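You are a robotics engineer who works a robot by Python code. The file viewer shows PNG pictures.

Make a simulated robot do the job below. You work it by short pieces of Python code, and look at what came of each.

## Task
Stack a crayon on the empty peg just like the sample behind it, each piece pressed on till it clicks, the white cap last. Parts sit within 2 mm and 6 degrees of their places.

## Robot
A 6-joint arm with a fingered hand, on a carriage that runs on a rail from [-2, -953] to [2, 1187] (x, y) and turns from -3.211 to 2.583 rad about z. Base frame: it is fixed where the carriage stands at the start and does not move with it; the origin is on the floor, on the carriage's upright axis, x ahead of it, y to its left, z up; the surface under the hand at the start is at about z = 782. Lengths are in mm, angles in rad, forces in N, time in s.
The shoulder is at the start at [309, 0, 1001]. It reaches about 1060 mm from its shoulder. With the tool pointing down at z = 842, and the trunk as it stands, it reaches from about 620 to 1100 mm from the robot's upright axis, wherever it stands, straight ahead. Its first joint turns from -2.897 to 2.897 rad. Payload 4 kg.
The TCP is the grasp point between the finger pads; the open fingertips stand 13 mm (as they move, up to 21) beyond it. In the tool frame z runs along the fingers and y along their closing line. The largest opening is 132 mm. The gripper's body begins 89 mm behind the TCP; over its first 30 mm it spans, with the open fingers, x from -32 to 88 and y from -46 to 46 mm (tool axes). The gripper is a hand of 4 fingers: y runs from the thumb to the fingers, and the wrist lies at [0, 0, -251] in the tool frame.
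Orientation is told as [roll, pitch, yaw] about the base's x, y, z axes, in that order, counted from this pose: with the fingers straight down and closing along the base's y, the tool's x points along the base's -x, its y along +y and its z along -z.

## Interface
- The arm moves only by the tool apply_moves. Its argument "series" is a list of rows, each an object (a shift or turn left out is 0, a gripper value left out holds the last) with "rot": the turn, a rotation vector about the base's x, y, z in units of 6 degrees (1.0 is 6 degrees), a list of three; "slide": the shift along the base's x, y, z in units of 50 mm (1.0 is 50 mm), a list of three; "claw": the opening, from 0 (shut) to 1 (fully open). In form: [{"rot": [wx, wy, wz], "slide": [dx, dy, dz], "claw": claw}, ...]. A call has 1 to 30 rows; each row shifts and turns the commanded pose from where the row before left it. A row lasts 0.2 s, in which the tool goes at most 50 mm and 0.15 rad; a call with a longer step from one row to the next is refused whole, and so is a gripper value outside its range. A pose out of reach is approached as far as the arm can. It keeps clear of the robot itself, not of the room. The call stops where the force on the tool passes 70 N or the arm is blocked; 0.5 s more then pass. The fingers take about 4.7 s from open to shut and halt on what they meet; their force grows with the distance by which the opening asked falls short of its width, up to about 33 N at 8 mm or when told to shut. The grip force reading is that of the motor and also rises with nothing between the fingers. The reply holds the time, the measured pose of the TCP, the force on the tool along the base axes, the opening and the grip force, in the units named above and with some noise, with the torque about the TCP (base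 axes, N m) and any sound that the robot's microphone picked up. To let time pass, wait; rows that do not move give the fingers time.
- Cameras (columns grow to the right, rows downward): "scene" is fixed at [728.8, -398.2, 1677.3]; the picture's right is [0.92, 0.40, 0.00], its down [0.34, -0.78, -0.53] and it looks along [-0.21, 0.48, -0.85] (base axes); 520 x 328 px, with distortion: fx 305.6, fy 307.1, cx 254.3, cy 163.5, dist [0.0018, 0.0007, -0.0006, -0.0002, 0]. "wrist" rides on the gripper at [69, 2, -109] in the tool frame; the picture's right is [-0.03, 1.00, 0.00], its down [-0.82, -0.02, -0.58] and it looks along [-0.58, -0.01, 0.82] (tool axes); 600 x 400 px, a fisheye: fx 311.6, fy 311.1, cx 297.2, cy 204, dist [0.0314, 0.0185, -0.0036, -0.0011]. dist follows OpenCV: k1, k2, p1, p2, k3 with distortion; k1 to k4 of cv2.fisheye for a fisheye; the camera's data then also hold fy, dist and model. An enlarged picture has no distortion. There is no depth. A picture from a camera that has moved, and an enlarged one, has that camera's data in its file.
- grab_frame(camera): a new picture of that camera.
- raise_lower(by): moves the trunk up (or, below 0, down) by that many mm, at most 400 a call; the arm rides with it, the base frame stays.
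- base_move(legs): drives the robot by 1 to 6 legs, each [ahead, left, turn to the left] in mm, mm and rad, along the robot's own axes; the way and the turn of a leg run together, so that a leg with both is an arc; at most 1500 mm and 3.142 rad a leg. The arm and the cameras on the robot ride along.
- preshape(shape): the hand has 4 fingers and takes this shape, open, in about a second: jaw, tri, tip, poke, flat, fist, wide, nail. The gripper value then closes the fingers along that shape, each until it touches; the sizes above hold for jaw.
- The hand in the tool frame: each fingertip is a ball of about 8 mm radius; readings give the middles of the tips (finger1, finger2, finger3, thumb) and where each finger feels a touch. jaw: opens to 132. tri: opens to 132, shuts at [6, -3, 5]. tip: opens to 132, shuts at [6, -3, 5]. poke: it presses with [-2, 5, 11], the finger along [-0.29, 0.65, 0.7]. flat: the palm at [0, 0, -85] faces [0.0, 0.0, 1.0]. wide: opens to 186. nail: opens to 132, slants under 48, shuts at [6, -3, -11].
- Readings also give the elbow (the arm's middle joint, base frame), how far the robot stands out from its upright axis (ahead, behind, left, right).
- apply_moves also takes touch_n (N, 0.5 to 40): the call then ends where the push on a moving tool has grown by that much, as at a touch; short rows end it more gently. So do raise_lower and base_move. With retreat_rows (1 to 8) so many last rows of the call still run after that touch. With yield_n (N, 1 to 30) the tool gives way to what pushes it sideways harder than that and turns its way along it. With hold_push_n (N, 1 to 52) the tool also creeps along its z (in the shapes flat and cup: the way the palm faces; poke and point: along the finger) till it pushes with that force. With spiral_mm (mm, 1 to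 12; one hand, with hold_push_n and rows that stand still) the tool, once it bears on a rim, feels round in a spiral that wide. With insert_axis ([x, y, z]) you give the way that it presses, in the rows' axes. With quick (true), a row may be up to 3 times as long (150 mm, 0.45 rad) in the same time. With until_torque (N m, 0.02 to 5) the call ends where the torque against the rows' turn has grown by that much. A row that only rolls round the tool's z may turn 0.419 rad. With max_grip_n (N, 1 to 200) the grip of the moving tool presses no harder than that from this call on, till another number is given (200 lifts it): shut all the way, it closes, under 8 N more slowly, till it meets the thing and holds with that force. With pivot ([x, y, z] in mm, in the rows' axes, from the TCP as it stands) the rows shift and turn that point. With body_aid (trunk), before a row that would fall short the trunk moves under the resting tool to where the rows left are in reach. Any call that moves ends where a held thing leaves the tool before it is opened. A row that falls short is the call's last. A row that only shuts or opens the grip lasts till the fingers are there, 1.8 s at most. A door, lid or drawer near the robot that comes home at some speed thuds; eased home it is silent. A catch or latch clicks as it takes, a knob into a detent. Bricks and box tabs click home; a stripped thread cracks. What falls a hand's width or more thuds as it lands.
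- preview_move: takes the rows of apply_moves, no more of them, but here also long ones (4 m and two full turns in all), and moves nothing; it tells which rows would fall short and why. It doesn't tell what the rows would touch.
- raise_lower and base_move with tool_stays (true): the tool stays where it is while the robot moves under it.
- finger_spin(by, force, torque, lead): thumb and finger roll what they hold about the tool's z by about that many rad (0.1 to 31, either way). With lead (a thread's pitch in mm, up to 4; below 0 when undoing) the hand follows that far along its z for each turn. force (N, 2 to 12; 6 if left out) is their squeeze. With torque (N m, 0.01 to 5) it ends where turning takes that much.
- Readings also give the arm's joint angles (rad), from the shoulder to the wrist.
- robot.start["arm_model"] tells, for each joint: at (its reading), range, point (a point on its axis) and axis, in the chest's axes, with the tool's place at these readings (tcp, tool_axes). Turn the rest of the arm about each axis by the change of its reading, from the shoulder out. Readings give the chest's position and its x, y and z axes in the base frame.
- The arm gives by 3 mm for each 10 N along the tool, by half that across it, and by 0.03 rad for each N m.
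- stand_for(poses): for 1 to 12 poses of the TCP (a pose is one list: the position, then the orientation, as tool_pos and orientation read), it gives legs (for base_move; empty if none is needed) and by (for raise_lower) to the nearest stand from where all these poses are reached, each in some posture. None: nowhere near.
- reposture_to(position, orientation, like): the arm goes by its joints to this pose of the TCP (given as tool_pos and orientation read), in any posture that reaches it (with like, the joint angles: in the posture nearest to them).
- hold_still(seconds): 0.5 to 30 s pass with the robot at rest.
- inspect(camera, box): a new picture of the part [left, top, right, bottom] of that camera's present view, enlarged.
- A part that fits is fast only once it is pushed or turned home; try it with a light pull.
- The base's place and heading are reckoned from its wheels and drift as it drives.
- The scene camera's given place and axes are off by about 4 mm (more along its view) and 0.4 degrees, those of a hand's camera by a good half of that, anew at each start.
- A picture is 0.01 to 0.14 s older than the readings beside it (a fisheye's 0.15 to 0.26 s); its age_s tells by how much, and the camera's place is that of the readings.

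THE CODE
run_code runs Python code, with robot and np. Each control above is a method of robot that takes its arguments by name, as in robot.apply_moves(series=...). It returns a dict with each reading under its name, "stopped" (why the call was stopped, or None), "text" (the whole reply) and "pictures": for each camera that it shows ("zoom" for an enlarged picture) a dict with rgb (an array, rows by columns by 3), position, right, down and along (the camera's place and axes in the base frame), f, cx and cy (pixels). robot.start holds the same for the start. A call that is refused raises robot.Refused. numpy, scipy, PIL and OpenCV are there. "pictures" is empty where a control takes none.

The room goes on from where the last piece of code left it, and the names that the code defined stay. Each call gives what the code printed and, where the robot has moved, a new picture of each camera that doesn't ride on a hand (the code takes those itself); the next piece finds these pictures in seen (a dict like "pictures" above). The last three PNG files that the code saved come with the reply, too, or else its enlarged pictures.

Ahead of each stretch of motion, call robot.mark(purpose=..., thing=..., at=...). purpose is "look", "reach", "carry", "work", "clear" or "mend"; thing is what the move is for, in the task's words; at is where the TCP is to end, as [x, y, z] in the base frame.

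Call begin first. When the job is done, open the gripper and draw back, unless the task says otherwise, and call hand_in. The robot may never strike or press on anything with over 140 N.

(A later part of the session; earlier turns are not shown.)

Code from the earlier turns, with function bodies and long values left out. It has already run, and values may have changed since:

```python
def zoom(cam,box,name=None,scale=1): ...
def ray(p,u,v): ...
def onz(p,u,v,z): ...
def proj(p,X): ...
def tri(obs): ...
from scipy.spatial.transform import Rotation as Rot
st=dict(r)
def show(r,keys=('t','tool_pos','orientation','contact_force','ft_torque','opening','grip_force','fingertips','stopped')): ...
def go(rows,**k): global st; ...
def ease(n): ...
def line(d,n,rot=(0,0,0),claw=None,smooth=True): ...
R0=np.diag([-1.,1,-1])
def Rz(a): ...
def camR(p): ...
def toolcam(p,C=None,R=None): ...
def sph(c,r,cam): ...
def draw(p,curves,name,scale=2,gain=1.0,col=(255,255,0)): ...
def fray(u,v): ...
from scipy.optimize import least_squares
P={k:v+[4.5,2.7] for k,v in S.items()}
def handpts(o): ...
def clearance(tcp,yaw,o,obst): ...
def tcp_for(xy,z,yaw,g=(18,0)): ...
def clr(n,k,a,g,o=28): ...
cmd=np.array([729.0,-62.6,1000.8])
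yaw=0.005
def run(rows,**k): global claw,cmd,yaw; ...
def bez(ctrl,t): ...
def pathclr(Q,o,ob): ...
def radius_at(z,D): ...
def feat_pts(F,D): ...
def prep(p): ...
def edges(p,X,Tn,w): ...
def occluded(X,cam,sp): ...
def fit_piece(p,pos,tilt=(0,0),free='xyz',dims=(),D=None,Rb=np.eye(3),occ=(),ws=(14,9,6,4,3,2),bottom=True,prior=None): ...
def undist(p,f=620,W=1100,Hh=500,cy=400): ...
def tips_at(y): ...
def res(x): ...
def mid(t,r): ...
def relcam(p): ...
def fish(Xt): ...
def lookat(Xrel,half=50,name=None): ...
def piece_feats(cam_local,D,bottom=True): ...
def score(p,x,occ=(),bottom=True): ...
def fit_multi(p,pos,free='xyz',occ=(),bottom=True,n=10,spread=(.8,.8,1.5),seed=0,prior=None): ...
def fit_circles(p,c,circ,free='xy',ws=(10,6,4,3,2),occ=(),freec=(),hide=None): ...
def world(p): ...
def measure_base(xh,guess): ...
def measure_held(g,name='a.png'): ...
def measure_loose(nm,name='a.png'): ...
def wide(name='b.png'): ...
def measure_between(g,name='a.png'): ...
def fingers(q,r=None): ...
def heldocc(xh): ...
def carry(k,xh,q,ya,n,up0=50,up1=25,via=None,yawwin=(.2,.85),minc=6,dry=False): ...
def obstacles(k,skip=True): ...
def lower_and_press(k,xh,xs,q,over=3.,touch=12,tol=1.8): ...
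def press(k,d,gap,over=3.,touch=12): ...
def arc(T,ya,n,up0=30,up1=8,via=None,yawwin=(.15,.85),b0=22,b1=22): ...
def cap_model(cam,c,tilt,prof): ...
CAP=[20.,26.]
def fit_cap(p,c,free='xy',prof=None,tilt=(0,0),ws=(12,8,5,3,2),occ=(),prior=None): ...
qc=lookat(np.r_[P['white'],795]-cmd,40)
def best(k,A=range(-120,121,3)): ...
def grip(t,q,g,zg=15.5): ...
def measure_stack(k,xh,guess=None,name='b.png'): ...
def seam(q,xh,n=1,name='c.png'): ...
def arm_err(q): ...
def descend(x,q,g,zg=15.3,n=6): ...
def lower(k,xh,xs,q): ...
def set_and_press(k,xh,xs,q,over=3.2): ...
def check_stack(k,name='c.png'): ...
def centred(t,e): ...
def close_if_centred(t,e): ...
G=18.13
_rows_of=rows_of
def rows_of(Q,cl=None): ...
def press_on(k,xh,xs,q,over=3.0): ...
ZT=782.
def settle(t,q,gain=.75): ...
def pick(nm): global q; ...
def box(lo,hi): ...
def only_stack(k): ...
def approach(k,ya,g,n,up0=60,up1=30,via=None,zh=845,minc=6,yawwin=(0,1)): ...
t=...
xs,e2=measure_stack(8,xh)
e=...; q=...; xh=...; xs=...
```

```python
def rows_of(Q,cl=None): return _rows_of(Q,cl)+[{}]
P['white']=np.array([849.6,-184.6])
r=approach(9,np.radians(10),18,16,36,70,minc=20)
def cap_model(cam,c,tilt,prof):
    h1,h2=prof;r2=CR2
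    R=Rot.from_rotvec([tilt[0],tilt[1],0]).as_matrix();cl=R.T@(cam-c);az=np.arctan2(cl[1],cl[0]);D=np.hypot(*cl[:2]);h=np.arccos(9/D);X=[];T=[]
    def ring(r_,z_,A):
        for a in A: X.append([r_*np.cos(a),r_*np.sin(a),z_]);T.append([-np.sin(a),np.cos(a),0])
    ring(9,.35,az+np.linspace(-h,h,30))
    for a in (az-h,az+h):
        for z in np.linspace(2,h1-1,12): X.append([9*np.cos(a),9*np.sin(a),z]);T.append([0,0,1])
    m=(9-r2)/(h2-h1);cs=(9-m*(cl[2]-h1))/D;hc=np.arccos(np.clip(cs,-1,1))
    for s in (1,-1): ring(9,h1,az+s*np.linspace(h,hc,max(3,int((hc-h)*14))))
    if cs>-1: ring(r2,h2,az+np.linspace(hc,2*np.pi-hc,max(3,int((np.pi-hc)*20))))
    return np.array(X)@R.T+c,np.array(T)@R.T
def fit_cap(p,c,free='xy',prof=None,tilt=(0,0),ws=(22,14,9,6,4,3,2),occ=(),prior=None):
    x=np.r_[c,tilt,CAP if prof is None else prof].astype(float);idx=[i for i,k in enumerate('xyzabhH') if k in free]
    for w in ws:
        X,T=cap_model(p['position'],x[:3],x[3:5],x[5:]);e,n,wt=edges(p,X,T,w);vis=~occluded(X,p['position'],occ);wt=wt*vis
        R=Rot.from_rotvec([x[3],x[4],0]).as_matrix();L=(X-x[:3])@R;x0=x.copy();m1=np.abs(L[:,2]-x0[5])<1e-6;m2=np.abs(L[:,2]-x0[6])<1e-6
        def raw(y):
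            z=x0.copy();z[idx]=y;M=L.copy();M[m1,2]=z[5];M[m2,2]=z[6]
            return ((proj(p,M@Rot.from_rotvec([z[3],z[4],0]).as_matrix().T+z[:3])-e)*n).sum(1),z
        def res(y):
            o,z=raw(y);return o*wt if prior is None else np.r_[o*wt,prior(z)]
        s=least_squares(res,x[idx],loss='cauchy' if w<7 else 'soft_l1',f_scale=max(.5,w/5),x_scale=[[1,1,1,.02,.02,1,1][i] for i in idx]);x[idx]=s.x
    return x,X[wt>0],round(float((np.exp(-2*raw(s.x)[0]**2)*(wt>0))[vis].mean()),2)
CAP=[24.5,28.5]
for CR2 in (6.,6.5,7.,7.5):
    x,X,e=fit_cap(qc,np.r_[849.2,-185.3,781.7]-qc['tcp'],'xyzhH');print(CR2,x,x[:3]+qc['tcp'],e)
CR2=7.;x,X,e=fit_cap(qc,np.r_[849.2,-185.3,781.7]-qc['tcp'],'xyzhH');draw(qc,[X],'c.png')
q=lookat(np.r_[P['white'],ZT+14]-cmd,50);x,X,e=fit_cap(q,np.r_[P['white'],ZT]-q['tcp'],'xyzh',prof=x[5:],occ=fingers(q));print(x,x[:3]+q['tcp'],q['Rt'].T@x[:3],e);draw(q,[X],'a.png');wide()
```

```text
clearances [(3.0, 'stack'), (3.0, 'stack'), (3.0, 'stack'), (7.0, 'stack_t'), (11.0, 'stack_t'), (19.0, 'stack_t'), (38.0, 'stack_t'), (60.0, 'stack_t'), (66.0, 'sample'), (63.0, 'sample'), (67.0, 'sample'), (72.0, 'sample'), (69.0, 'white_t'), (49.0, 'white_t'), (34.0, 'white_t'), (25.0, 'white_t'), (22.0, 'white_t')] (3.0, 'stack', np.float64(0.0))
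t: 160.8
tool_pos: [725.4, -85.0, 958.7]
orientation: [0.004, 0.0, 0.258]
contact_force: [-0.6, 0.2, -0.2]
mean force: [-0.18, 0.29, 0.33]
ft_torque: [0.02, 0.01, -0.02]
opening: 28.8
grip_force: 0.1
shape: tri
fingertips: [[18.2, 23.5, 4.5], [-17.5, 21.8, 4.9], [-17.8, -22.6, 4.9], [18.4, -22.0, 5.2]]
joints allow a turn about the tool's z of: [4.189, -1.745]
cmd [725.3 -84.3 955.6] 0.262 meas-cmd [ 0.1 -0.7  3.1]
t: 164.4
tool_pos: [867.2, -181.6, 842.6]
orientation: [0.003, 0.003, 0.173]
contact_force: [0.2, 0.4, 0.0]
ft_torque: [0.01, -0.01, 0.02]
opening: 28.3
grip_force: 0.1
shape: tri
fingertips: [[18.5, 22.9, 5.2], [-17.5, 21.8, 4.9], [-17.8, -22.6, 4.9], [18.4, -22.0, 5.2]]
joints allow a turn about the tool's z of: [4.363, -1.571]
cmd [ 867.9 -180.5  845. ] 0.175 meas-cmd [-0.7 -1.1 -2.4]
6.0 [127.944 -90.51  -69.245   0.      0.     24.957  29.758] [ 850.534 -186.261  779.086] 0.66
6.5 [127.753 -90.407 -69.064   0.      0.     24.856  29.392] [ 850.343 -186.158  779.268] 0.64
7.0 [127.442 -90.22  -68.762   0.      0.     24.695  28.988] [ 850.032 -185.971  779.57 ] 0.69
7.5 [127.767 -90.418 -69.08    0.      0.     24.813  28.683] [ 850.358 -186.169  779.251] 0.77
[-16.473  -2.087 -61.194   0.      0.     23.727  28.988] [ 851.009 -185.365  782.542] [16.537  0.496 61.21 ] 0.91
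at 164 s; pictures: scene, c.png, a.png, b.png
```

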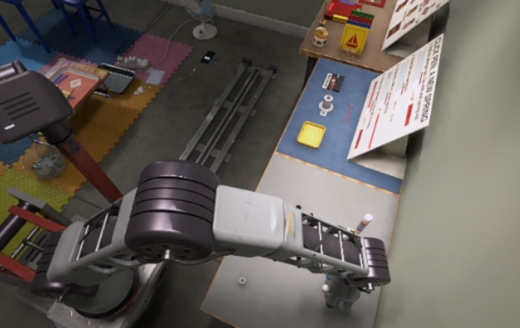

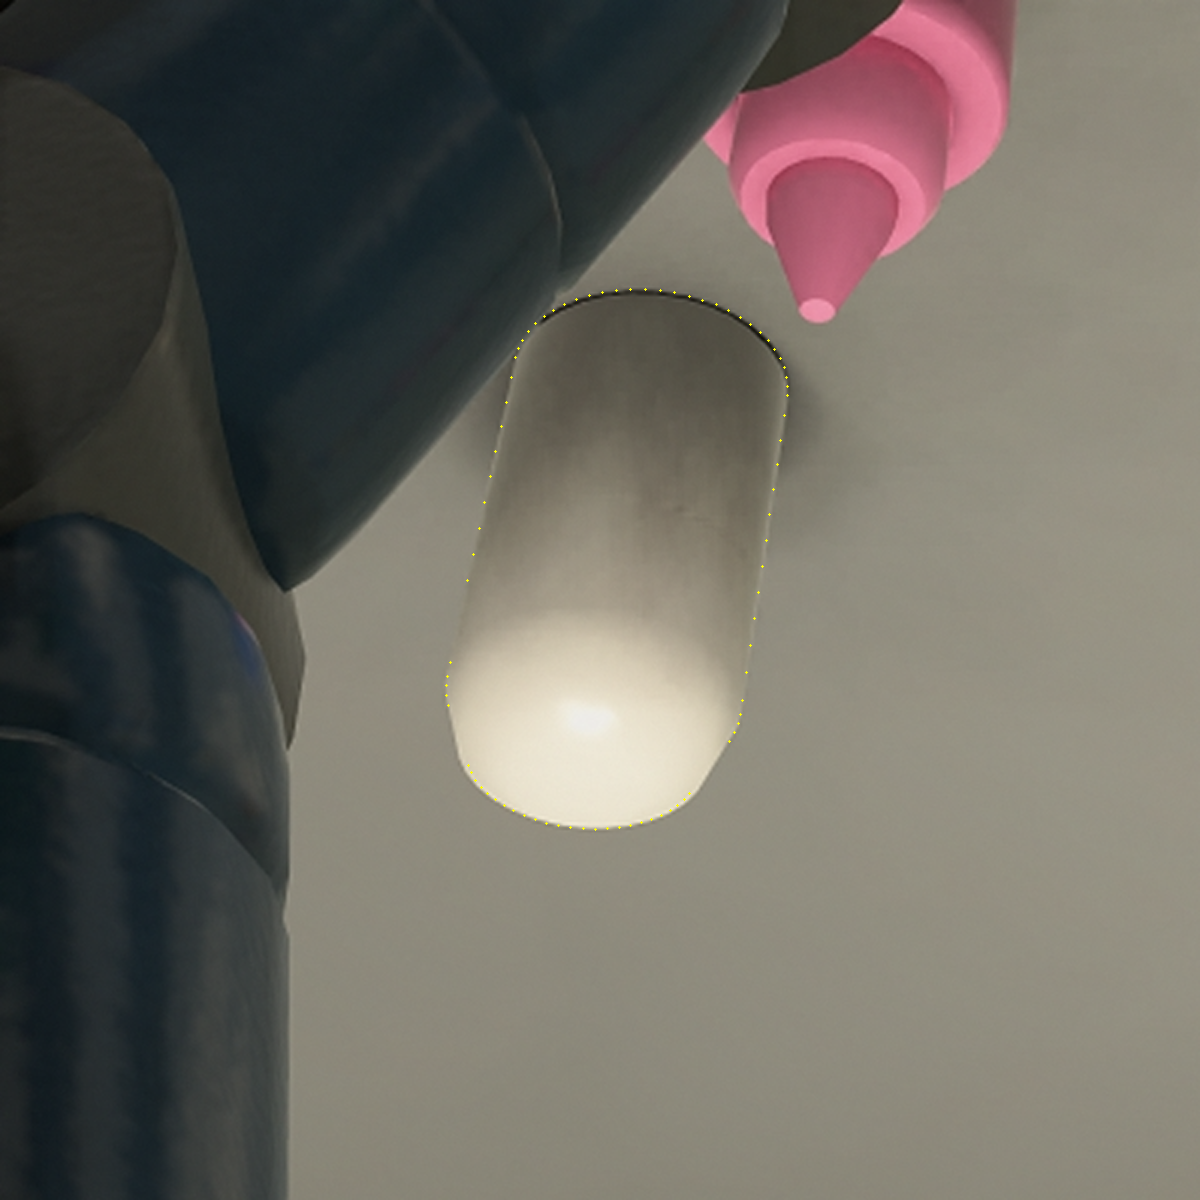

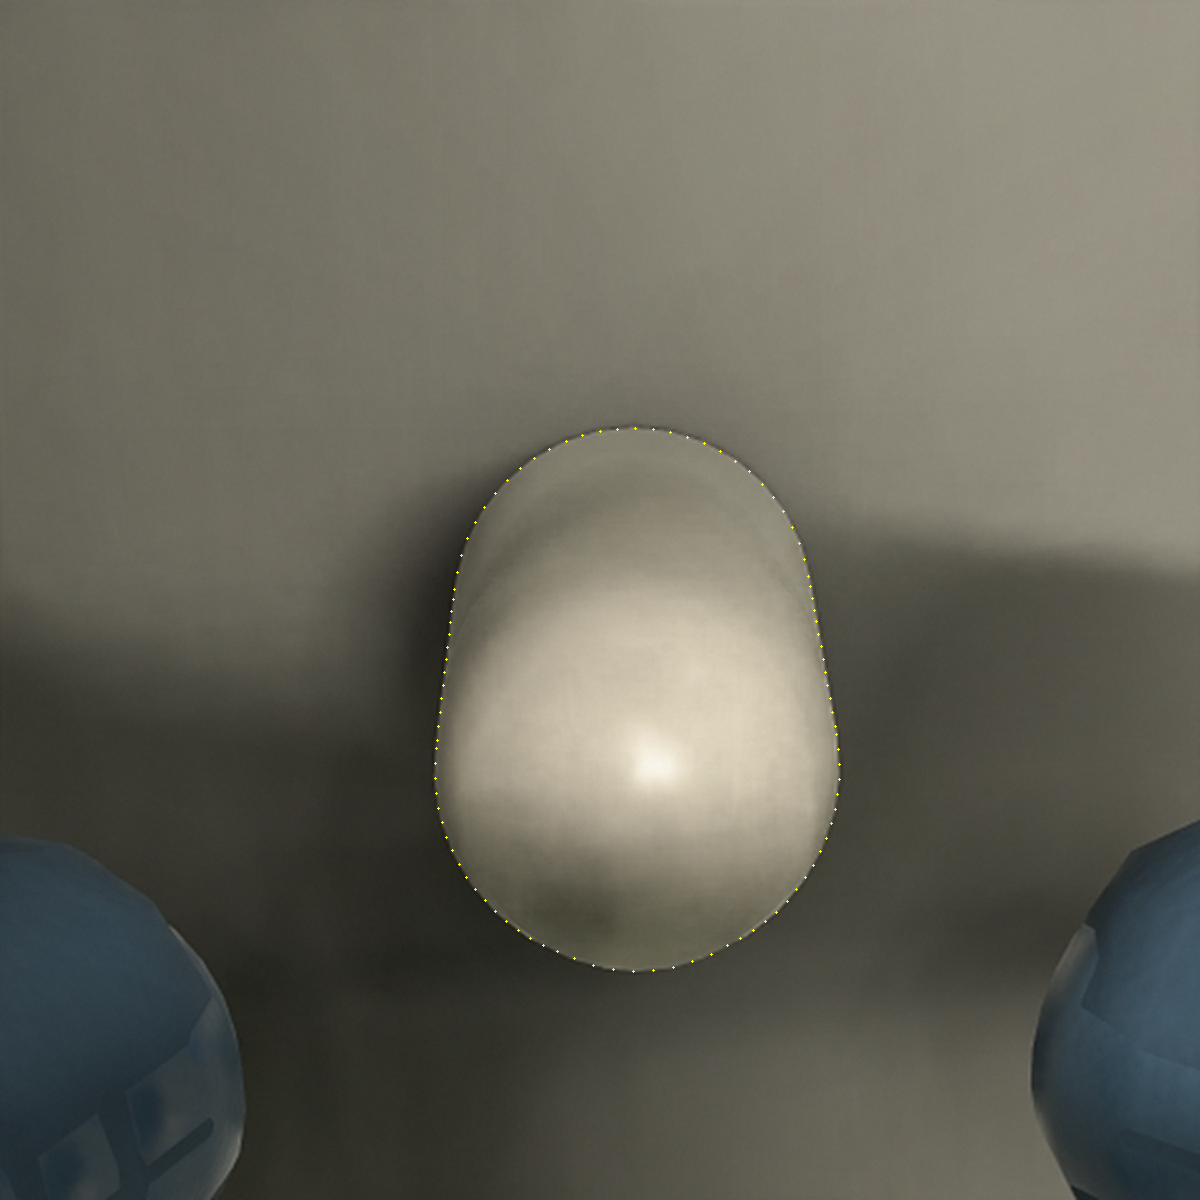

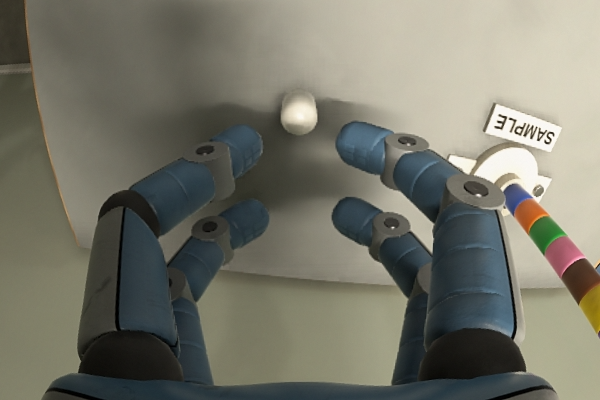

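```python
CAP=[23.8,28.2];CR2=7.3
def cap_multi(q,pos,free,n=10):
    rng=np.random.default_rng(1);out=[]
    for i in range(n):
        p0=(pos if i<n//2 else max(out,key=lambda o:o[2])[0][:3])+(i>0)*rng.normal(size=3)*[1,1,1.2]*(1 if i<n//2 else .4)
        out.append(fit_cap(q,p0,free,occ=fingers(q),ws=(22,14,9,6,4,3,2) if i<n//2 else (9,6,4,3,2)))
    x,X,e=max(out,key=lambda o:o[2]);return x[:5],X,e
def measure_between(g,name='a.png'):
    q=lookat(Rz(yaw)@R0@[g,0,2],60);x,X,e=cap_multi(q,q['Rt']@[g,0,16.5],'xyz');t=q['Rt'].T@x[:3];print('between',t,e,'world',x[:3]+(q['tcp']+st['tool_pos'])/2);draw(q,[X],name,gain=1.2);return t,e,q
def measure_held(g,name='a.png'):
    q=lookat(Rz(yaw)@R0@[g[0],0,2],60);xh,X,e=cap_multi(q,q['Rt']@g,'xyzab');print('held',xh,e,q['Rt'].T@xh[:3]);draw(q,[X],name,gain=1.2);return xh,e,q
G=18.2
d=x[:3]-q['Rt']@np.array([G,0.3,17.]);d[:2]+=.35*arm_err(q)[:2];print(d)
r=run(_rows_of(bez([[0,0,0,0],[d[0],d[1],d[2]*.2,0],[d[0],d[1],d[2]*.5,0],[*d,0]],ease(6)))+[{'claw':24.5/132}])
t,e,q=measure_between(G)
def centred(t,e): return e>.55 and abs(t[0]-G)<.45 and abs(t[1]-.3)<1.6 and t[2]<19.5
if e>.55 and not centred(t,e):
    dt=t-[G,.3,0];r=run(line(q['Rt']@(dt*[.8,.5*(abs(dt[1])>.8),0]),1)+[{},{}]);t,e,q=measure_between(G)
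xh,e,q=close_if_centred(t,e)
```

```text
[  1.61    0.507 -44.21 ]
t: 166.7
tool_pos: [867.9, -181.6, 798.2]
orientation: [0.003, 0.002, 0.173]
contact_force: [-0.1, -0.2, 0.1]
ft_torque: [-0.03, -0.03, 0.02]
opening: 24.5
grip_force: 0.1
shape: tri
fingertips: [[19.2, 18.6, 4.8], [-17.5, 20.2, 5.1], [-17.8, -19.0, 5.3], [18.1, -19.6, 4.9]]
joints allow a turn about the tool's z of: [4.363, -1.571]
cmd [ 869.5 -180.   800.8] 0.175 meas-cmd [-1.6 -1.6 -2.6]
between [18.523  1.337 16.806] 0.92 world [ 849.589 -183.786  781.583]
t: 169.0
tool_pos: [867.9, -181.6, 798.2]
orientation: [0.003, 0.002, 0.173]
contact_force: [0.8, 0.3, 0.3]
mean force: [0.14, -0.07, 0.0]
ft_torque: [-0.01, 0.01, -0.02]
opening: 9.5
grip_force: 8.1
shape: tri
fingertips: [[18.0, 12.4, 2.8], [-18.3, 7.7, 6.0], [-17.8, -3.6, 5.1], [19.3, -15.2, 4.0]]
touch: [[18.7, 7.8, 4.3], -, -, [18.5, -9.1, 3.9]]
joints allow a turn about the tool's z of: [4.363, -1.571]
cmd [ 869.5 -180.   800.8] 0.175 meas-cmd [-1.6 -1.6 -2.6]
held [-18.043  -3.675 -15.933   0.015  -0.01 ] 0.94 [18.394 -0.575 15.945]
at 169 s; pictures: scene, a.png, c.png
```

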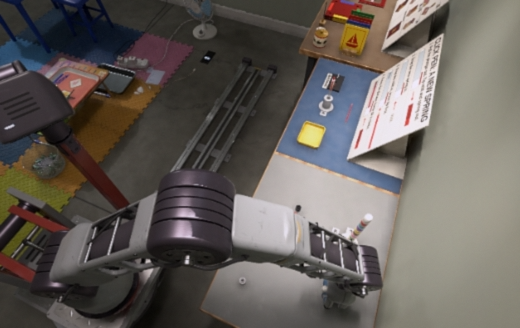

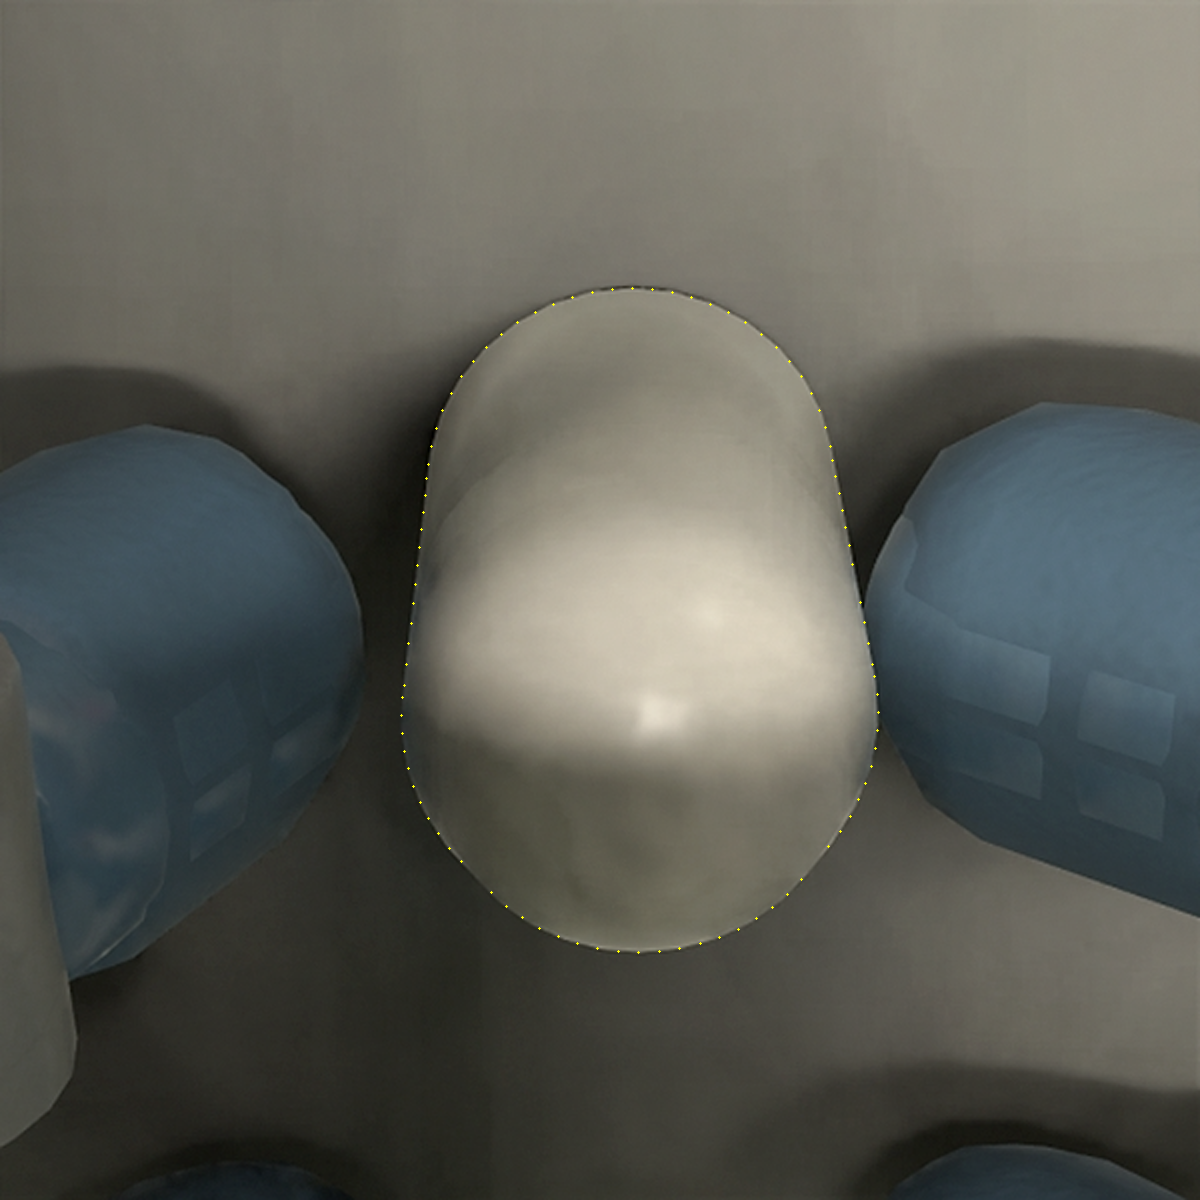

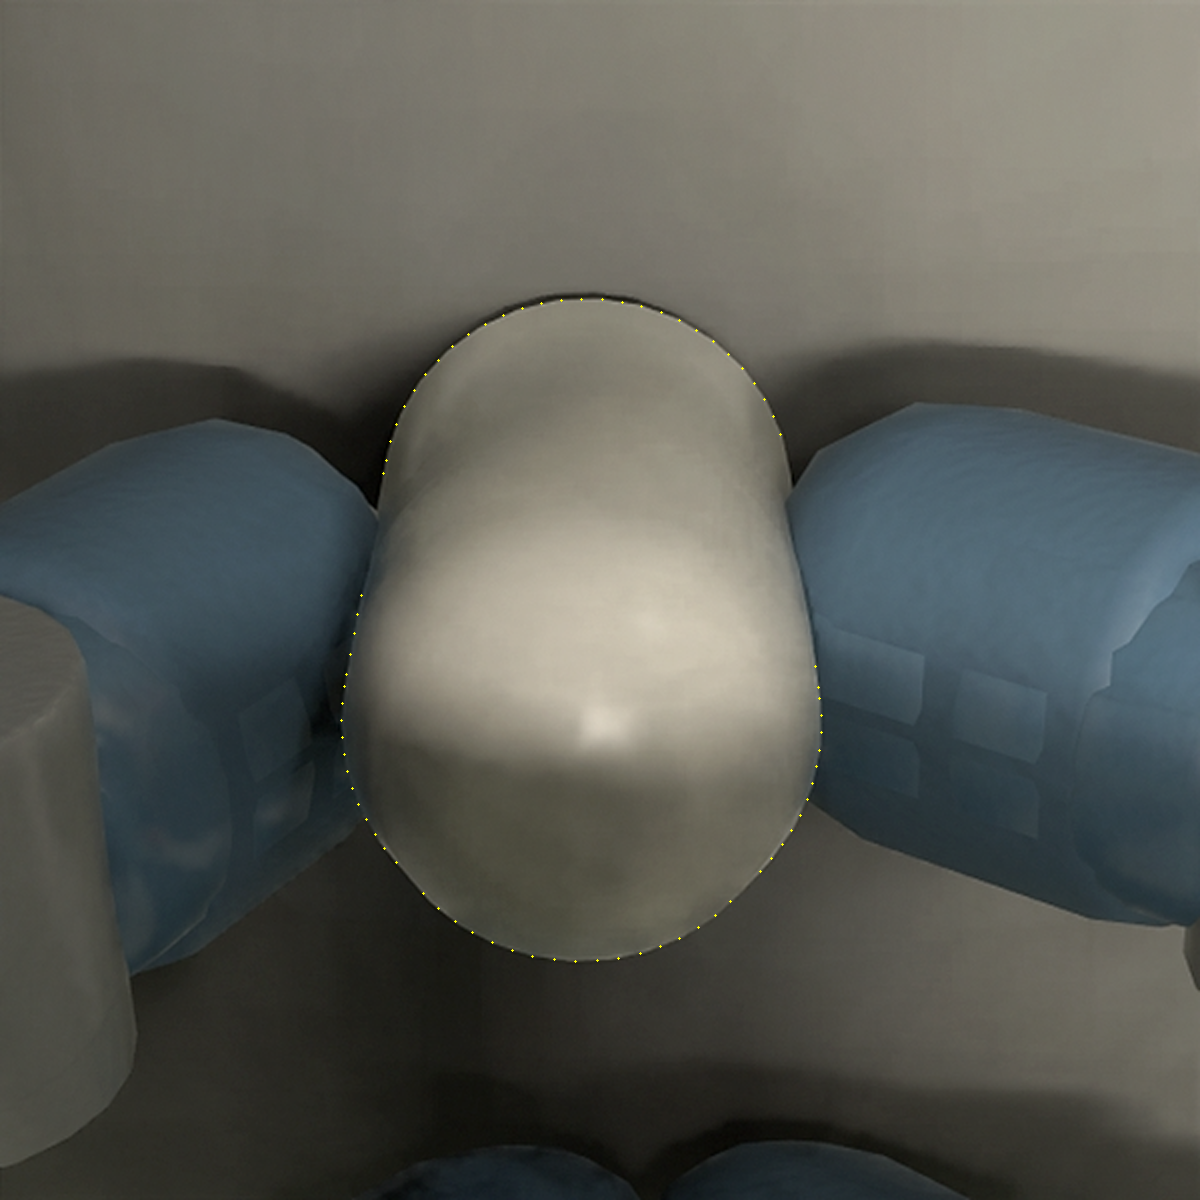

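```python
def rows_of(Q,cl=None): return _rows_of(Q,cl)+[{},{}]
r=carry(9,xh,q,np.radians(10),17,150,7,yawwin=(0,1),minc=6)
xh,e,q=measure_held(q['Rt'].T@xh[:3]);xs,e2=measure_stack(9,xh)
if e>.55 and e2>.55:
    xh,xs,q,e=lower(9,xh,xs,q)
    if e>.55: xh,xs,q=press_on(9,xh,xs,q)
```

```text
clearances [(74.0, 'sample'), (74.0, 'sample'), (74.0, 'sample'), (74.0, 'sample'), (74.0, 'sample'), (74.0, 'sample'), (74.0, 'sample'), (74.0, 'sample'), (75.0, 'sample'), (74.0, 'sample'), (75.0, 'sample'), (73.0, 'stack_t'), (51.0, 'stack_t'), (34.0, 'stack_t'), (25.0, 'stack_t'), (20.0, 'stack_t'), (12.0, 'stack_t'), (9.0, 'stack_t')] [24.063 15.884 30.802  0.   ]
piece: distance from stack axis, height over its tip [[174.0, -192.0], [174.0, -188.0], [174.0, -178.0], [174.0, -162.0], [174.0, -141.0], [174.0, -117.0], [174.0, -89.0], [174.0, -59.0], [171.0, -28.0], [149.0, -6.0], [120.0, 7.0], [92.0, 15.0], [64.0, 20.0], [40.0, 22.0], [19.0, 21.0], [4.0, 17.0], [1.0, 9.0], [1.0, 5.0]]
t: 172.9
tool_pos: [723.8, -85.4, 997.3]
orientation: [0.003, 0.002, 0.173]
contact_force: [0.7, -0.7, 0.0]
mean force: [0.25, 0.05, 0.06]
ft_torque: [-0.03, -0.02, 0.0]
opening: 9.6
grip_force: 8.0
shape: tri
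fingertips: [[18.0, 12.4, 2.8], [-18.3, 7.7, 6.0], [-17.8, -3.6, 5.1], [19.3, -15.2, 4.0]]
touch: [[18.1, 8.1, 3.7], -, -, [18.3, -8.0, 4.3]]
joints allow a turn about the tool's z of: [4.014, -1.92]
cmd [724.2 -84.  997.6] 0.175 meas-cmd [-0.4 -1.4 -0.3]
held [-18.076  -3.502 -16.129   0.016  -0.008] 0.89 [18.374 -0.44  16.167]
stack [-17.908  -3.192 -53.173] 0.83 64 world [706.181 -88.674 944.85 ] | err [0.168 0.31 ] to seat 19.04
t: 174.0
tool_pos: [724.4, -86.2, 987.0]
orientation: [0.003, 0.003, 0.173]
contact_force: [0.3, -0.1, 0.8]
mean force: [-0.27, 0.22, 0.0]
ft_torque: [-0.02, 0.03, -0.02]
opening: 9.6
grip_force: 7.7
shape: tri
fingertips: [[18.0, 12.4, 2.8], [-18.3, 7.7, 6.0], [-17.8, -3.6, 5.1], [19.3, -15.2, 4.0]]
touch: [[18.9, 7.4, 4.0], -, -, [19.3, -8.9, 4.0]]
joints allow a turn about the tool's z of: [4.014, -1.92]
cmd [724.6 -83.7 989.1] 0.175 meas-cmd [-0.2 -2.5 -2.1]
held [-18.059  -3.534 -16.175   0.015  -0.008] 0.83 [18.369 -0.432 16.206]
stack [-17.818  -3.185 -42.174] 0.85 55 world [706.745 -90.321 944.713] | err [0.241 0.349] to seat 8.0
t: 175.8
tool_pos: [724.2, -85.8, 978.5]
orientation: [0.003, 0.003, 0.173]
contact_force: [0.7, 0.5, 4.1]
ft_torque: [-0.04, 0.06, -0.01]
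opening: 9.7
grip_force: 8.0
shape: tri
fingertips: [[18.0, 12.4, 2.8], [-18.3, 7.7, 6.0], [-17.8, -3.6, 5.1], [19.3, -15.2, 4.0]]
touch: [[17.4, 8.7, 3.6], -, -, [18.5, -9.4, 4.9]]
joints allow a turn about the tool's z of: [4.014, -1.92]
heard: snap
cmd [724.8 -83.4 978.1] 0.175 meas-cmd [-0.6 -2.4  0.4]
held [-18.151  -3.675 -15.663   0.      0.001] 0.85 [18.478 -0.599 15.7  ]
bottoms of the pieces below, from this one: [-18.667 -36.593] 0.72
piece world [705.686 -89.135 963.16 ] wanted z 962.0
at 176 s; pictures: scene, b.png, a.png, c.png
```

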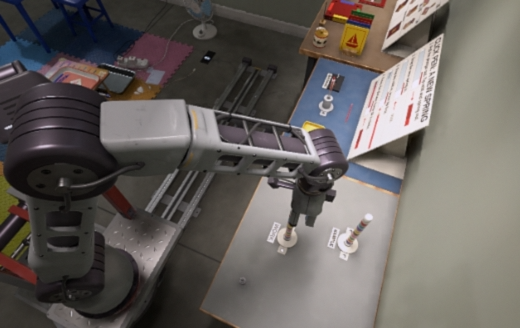

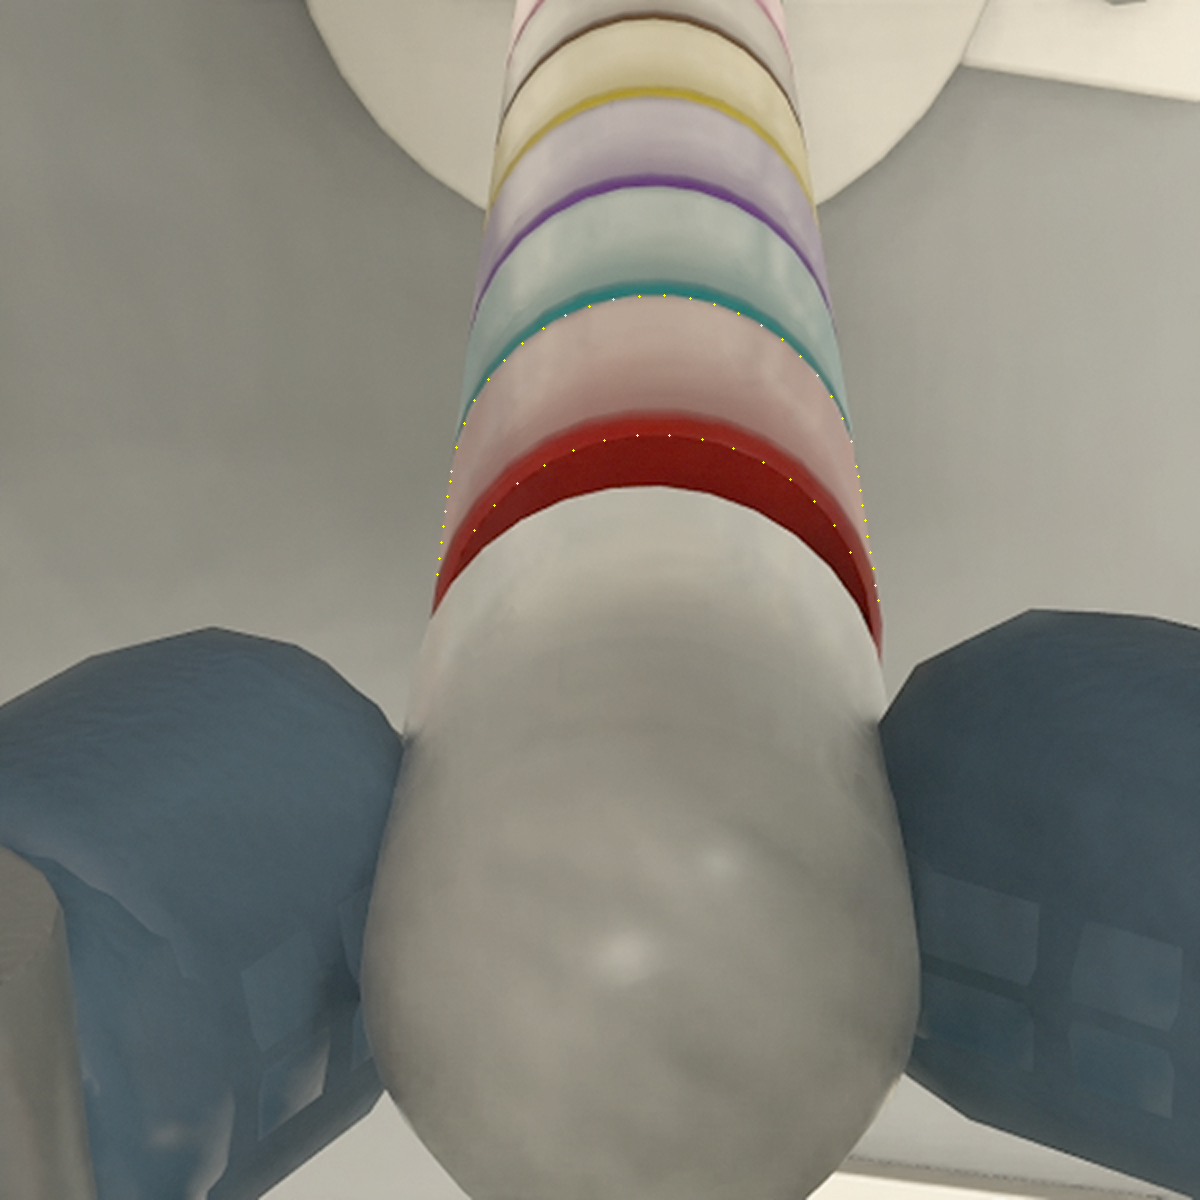

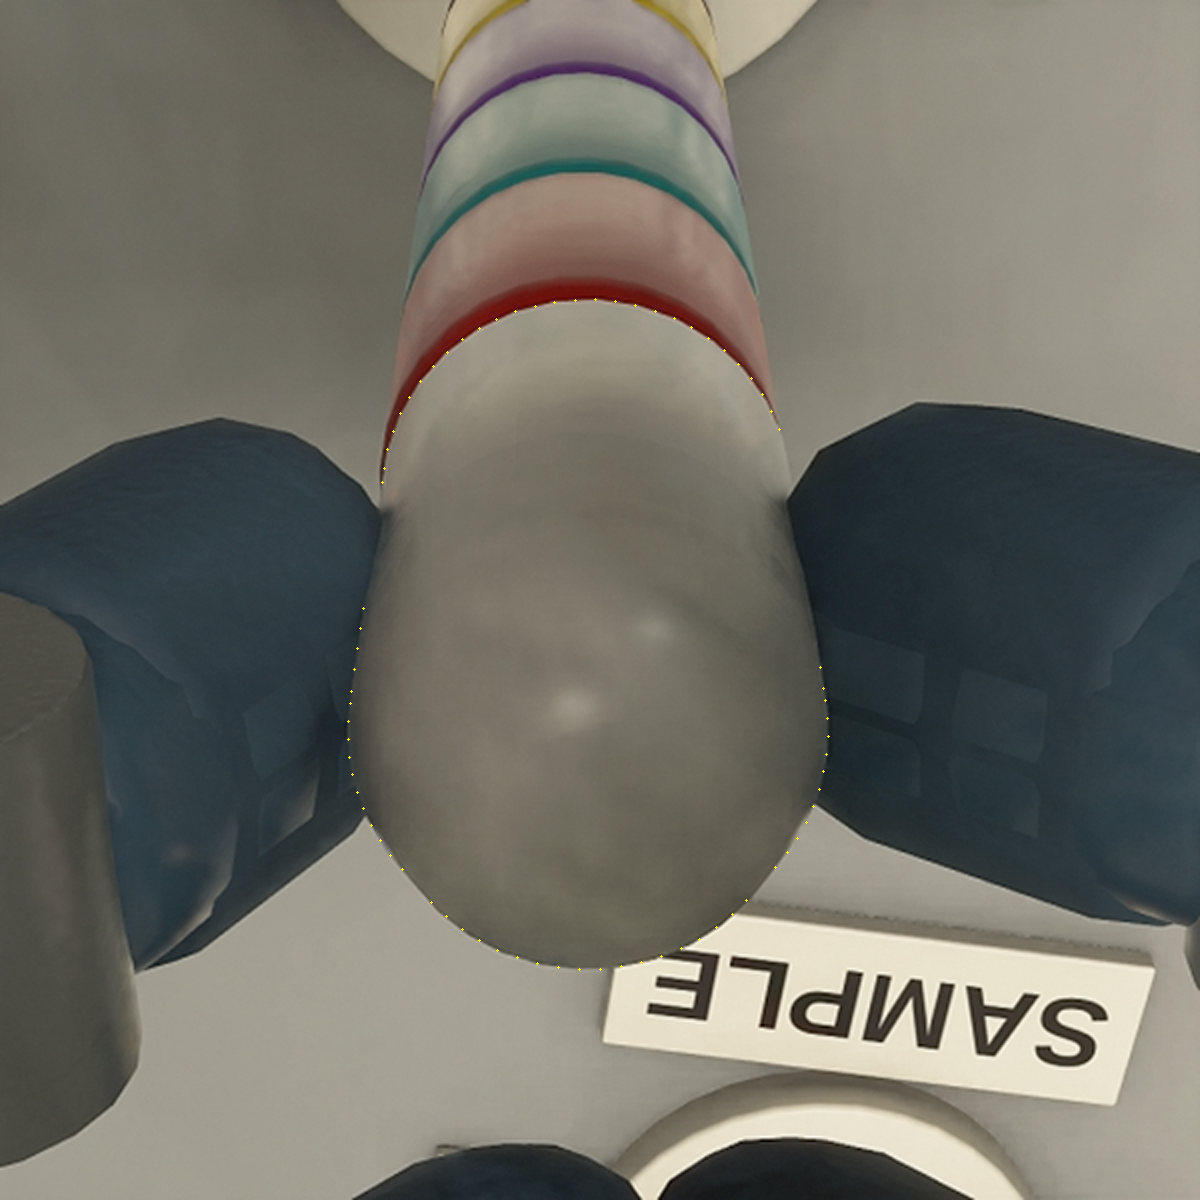

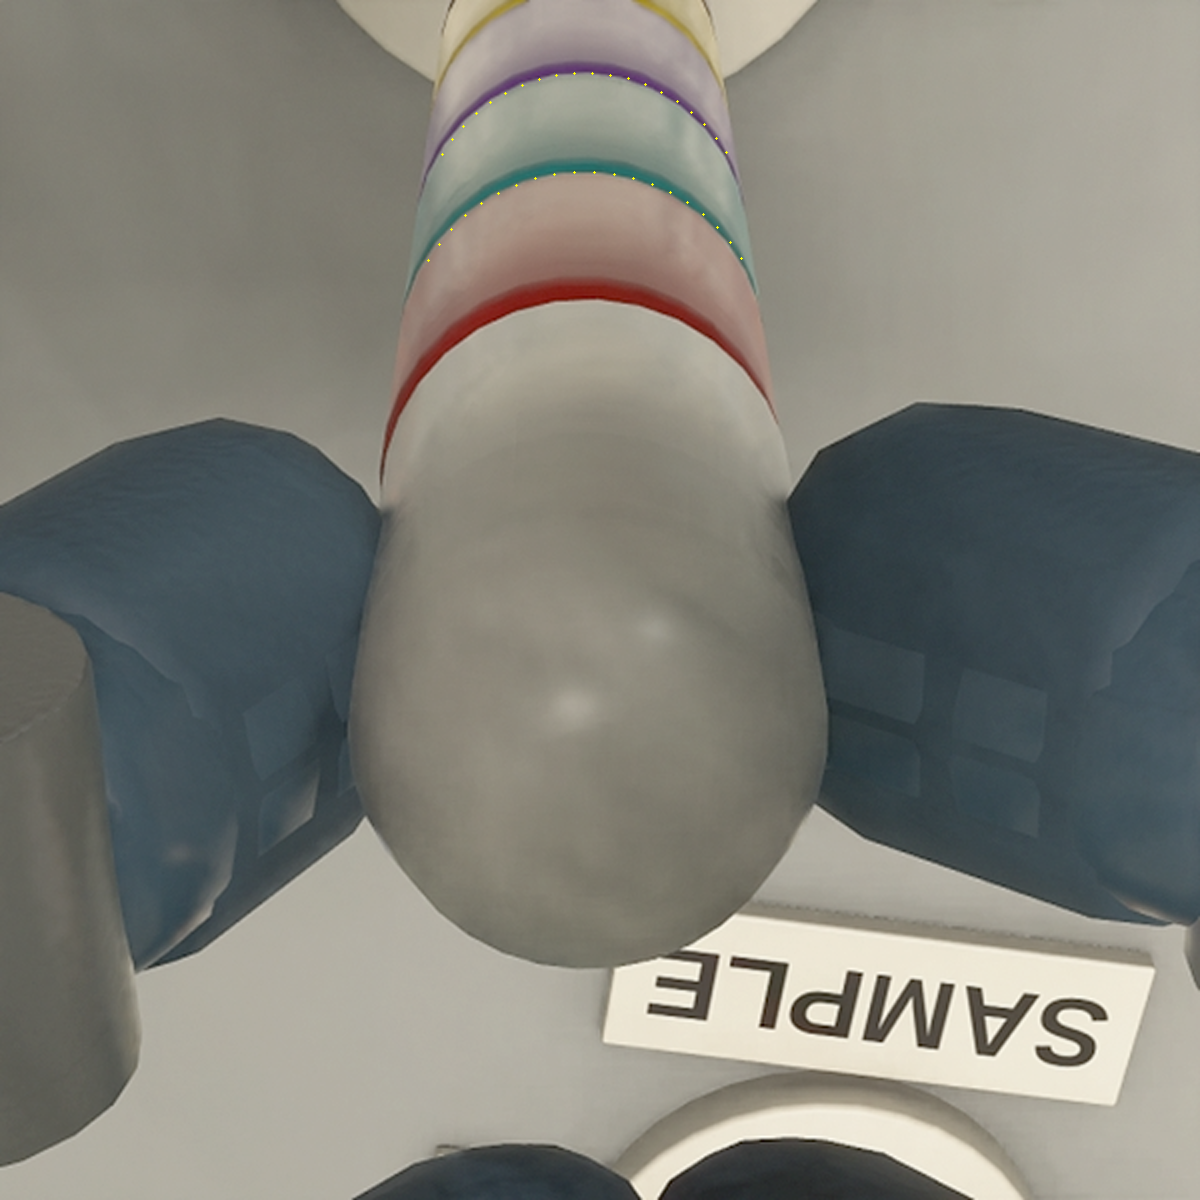

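```python
robot.mark(purpose="work",thing="white cap",at=[float(cmd[0]),float(cmd[1]),float(cmd[2]+3.5)])
r=run(line([0,0,3.5],2,smooth=False)+[{},{},{}])
xh,e,q=measure_held(q['Rt'].T@xh[:3]+[0,0,.7]);seam(q,xh,2);print('cap world',xh[:3]+(q['tcp']+st['tool_pos'])/2)
```

```text
t: 176.9
tool_pos: [724.2, -84.6, 980.4]
orientation: [0.003, 0.002, 0.173]
contact_force: [0.7, 0.9, -2.3]
mean force: [0.13, -0.45, -1.9]
ft_torque: [0.0, 0.02, 0.02]
opening: 9.3
grip_force: 7.7
shape: tri
fingertips: [[17.9, 14.3, 5.3], [-18.3, 7.7, 6.0], [-17.8, -3.6, 5.1], [19.5, -15.2, 4.7]]
touch: [[18.8, 9.1, 3.8], -, -, [19.0, -9.1, 4.1]]
joints allow a turn about the tool's z of: [4.014, -1.92]
cmd [724.8 -83.4 981.6] 0.175 meas-cmd [-0.6 -1.2 -1.2]
held [-18.101  -3.704 -16.823  -0.001  -0.004] 0.88 [18.475 -0.597 16.813]
bottoms of the pieces below, from this one: [-17.838 -35.635] 0.25
cap world [706.026 -88.839 963.489]
at 177 s; pictures: scene, a.png, c.png
```

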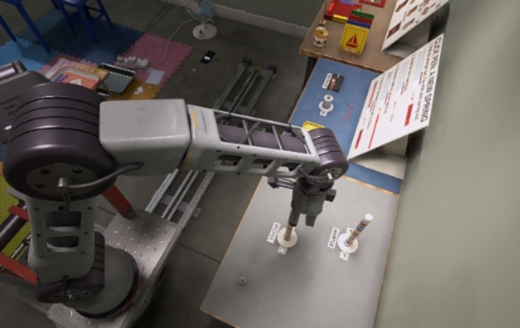

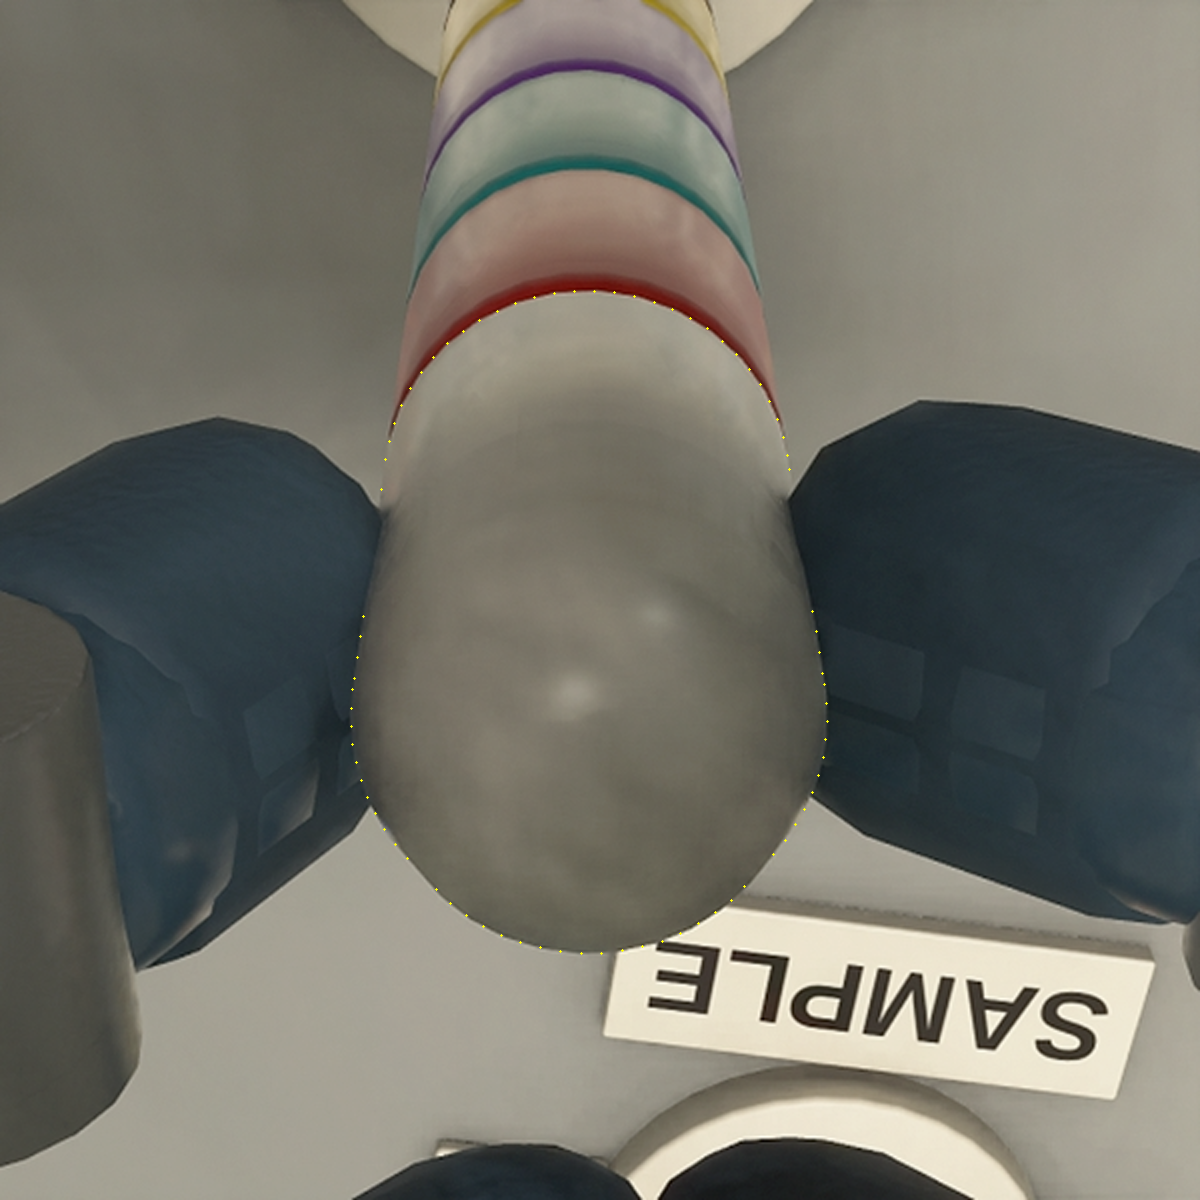

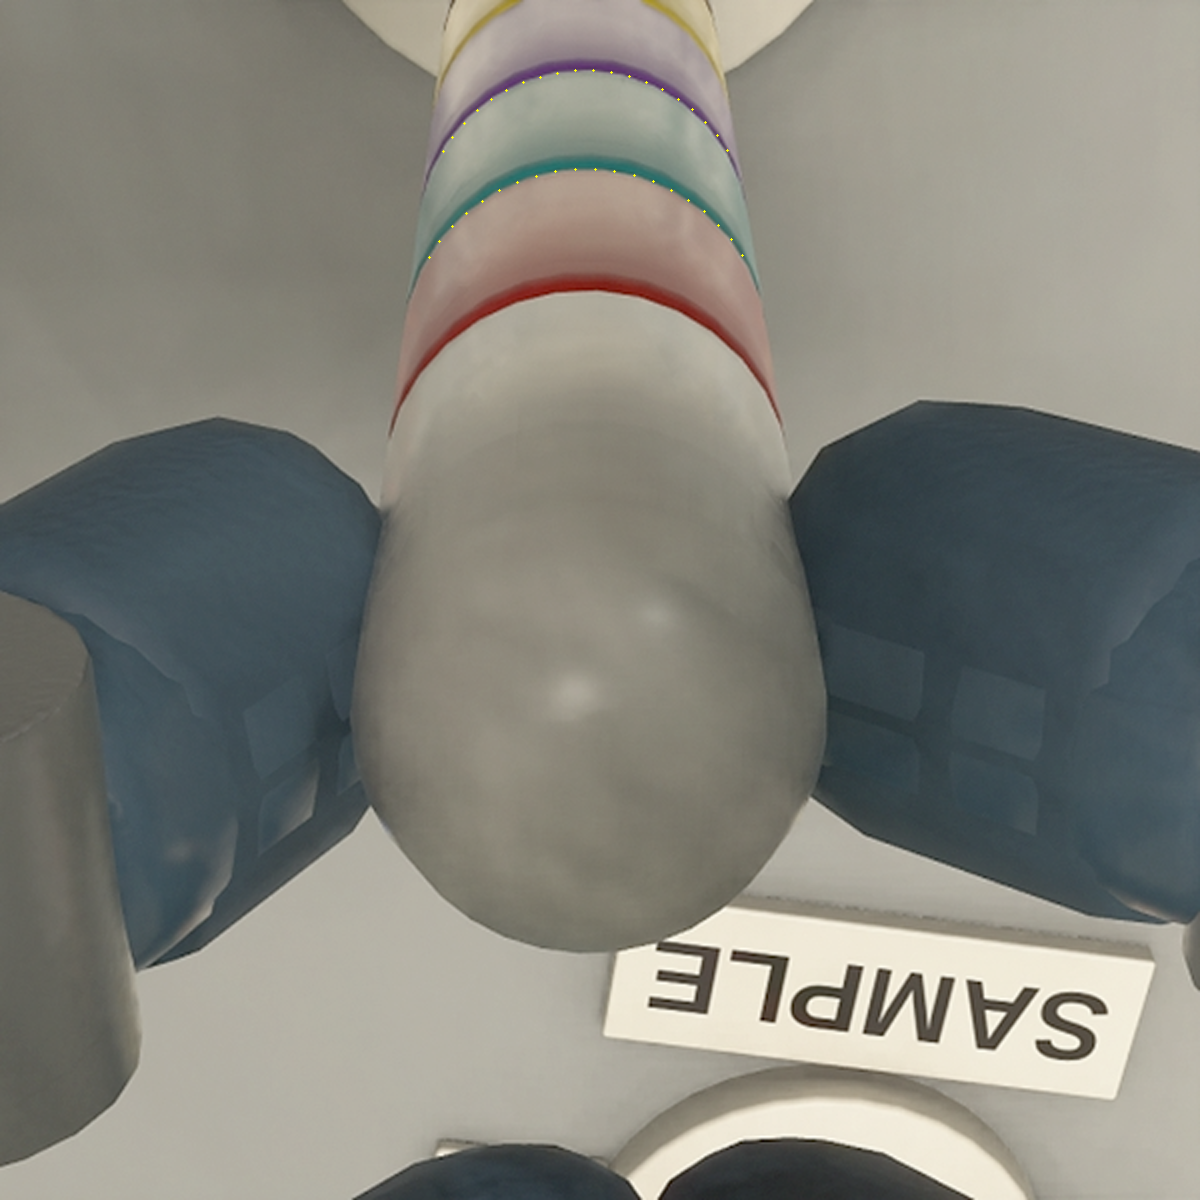

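```python
T=np.array([615.,-45.,1085.])
robot.mark(purpose="clear",thing="white cap",at=[float(x) for x in T])
r=run([{'claw':32/132}]);assert st['opening']>26
Q=arc(T,0.,13,36,0.01,yawwin=(0,1),b0=25,b1=-1);print(Q.round(1))
r=run(_rows_of(Q,0.85)+[{},{}])
wide()
qq=check_stack(10,'c.png')
zoom('scene',[235,170,385,295],'a.png',2);
```

```text
t: 178.4
tool_pos: [725.1, -84.6, 980.5]
orientation: [0.003, 0.002, 0.173]
contact_force: [0.1, 0.8, -0.2]
mean force: [0.09, -0.05, -0.93]
ft_torque: [0.0, 0.01, -0.03]
opening: 35.1
grip_force: 0.0
shape: tri
fingertips: [[17.9, 25.4, 5.1], [-18.3, 22.4, 4.8], [-18.1, -24.8, 5.0], [18.5, -24.8, 4.5]]
joints allow a turn about the tool's z of: [4.014, -1.92]
cmd [724.8 -83.4 981.6] 0.175 meas-cmd [ 0.3 -1.2 -1.1]
[[ 724.8  -83.4  981.6    0.2]
 [ 724.8  -83.4  984.6    0.2]
 [ 724.8  -83.4  993.     0.2]
 [ 724.8  -83.4 1005.9    0.2]
 [ 724.5  -83.3 1022.1    0.2]
 [ 717.6  -80.9 1039.1    0.1]
 [ 703.7  -76.  1052.8    0.1]
 [ 686.8  -70.1 1062.9    0.1]
 [ 669.1  -63.9 1070.5    0.1]
 [ 652.3  -58.  1076.1    0. ]
 [ 637.4  -52.8 1080.1    0. ]
 [ 625.6  -48.7 1082.7    0. ]
 [ 617.8  -46.  1084.3    0. ]
 [ 615.   -45.  1085.     0. ]]
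t: 181.5
tool_pos: [612.8, -45.5, 1084.6]
orientation: [-0.001, -0.003, -0.003]
contact_force: [0.7, 0.4, -0.6]
mean force: [0.28, 0.23, 0.2]
ft_torque: [0.02, 0.01, 0.0]
opening: 110.7
grip_force: 0.1
shape: tri
fingertips: [[18.4, 64.9, 4.6], [-18.2, 63.3, 5.4], [-18.2, -63.5, 6.3], [18.7, -64.2, 5.0]]
joints allow a turn about the tool's z of: [3.665, -2.269]
cmd [ 615.  -45. 1085.] 0.0 meas-cmd [-2.2 -0.5 -0.4]
stack base [704.563 -91.001 785.511] seams [ 17.941  35.969  53.997  71.946  90.167 107.927 126.1   144.022 162.018
 179.979] 0.06
at 182 s; pictures: scene, b.png, c.png, a.png
```

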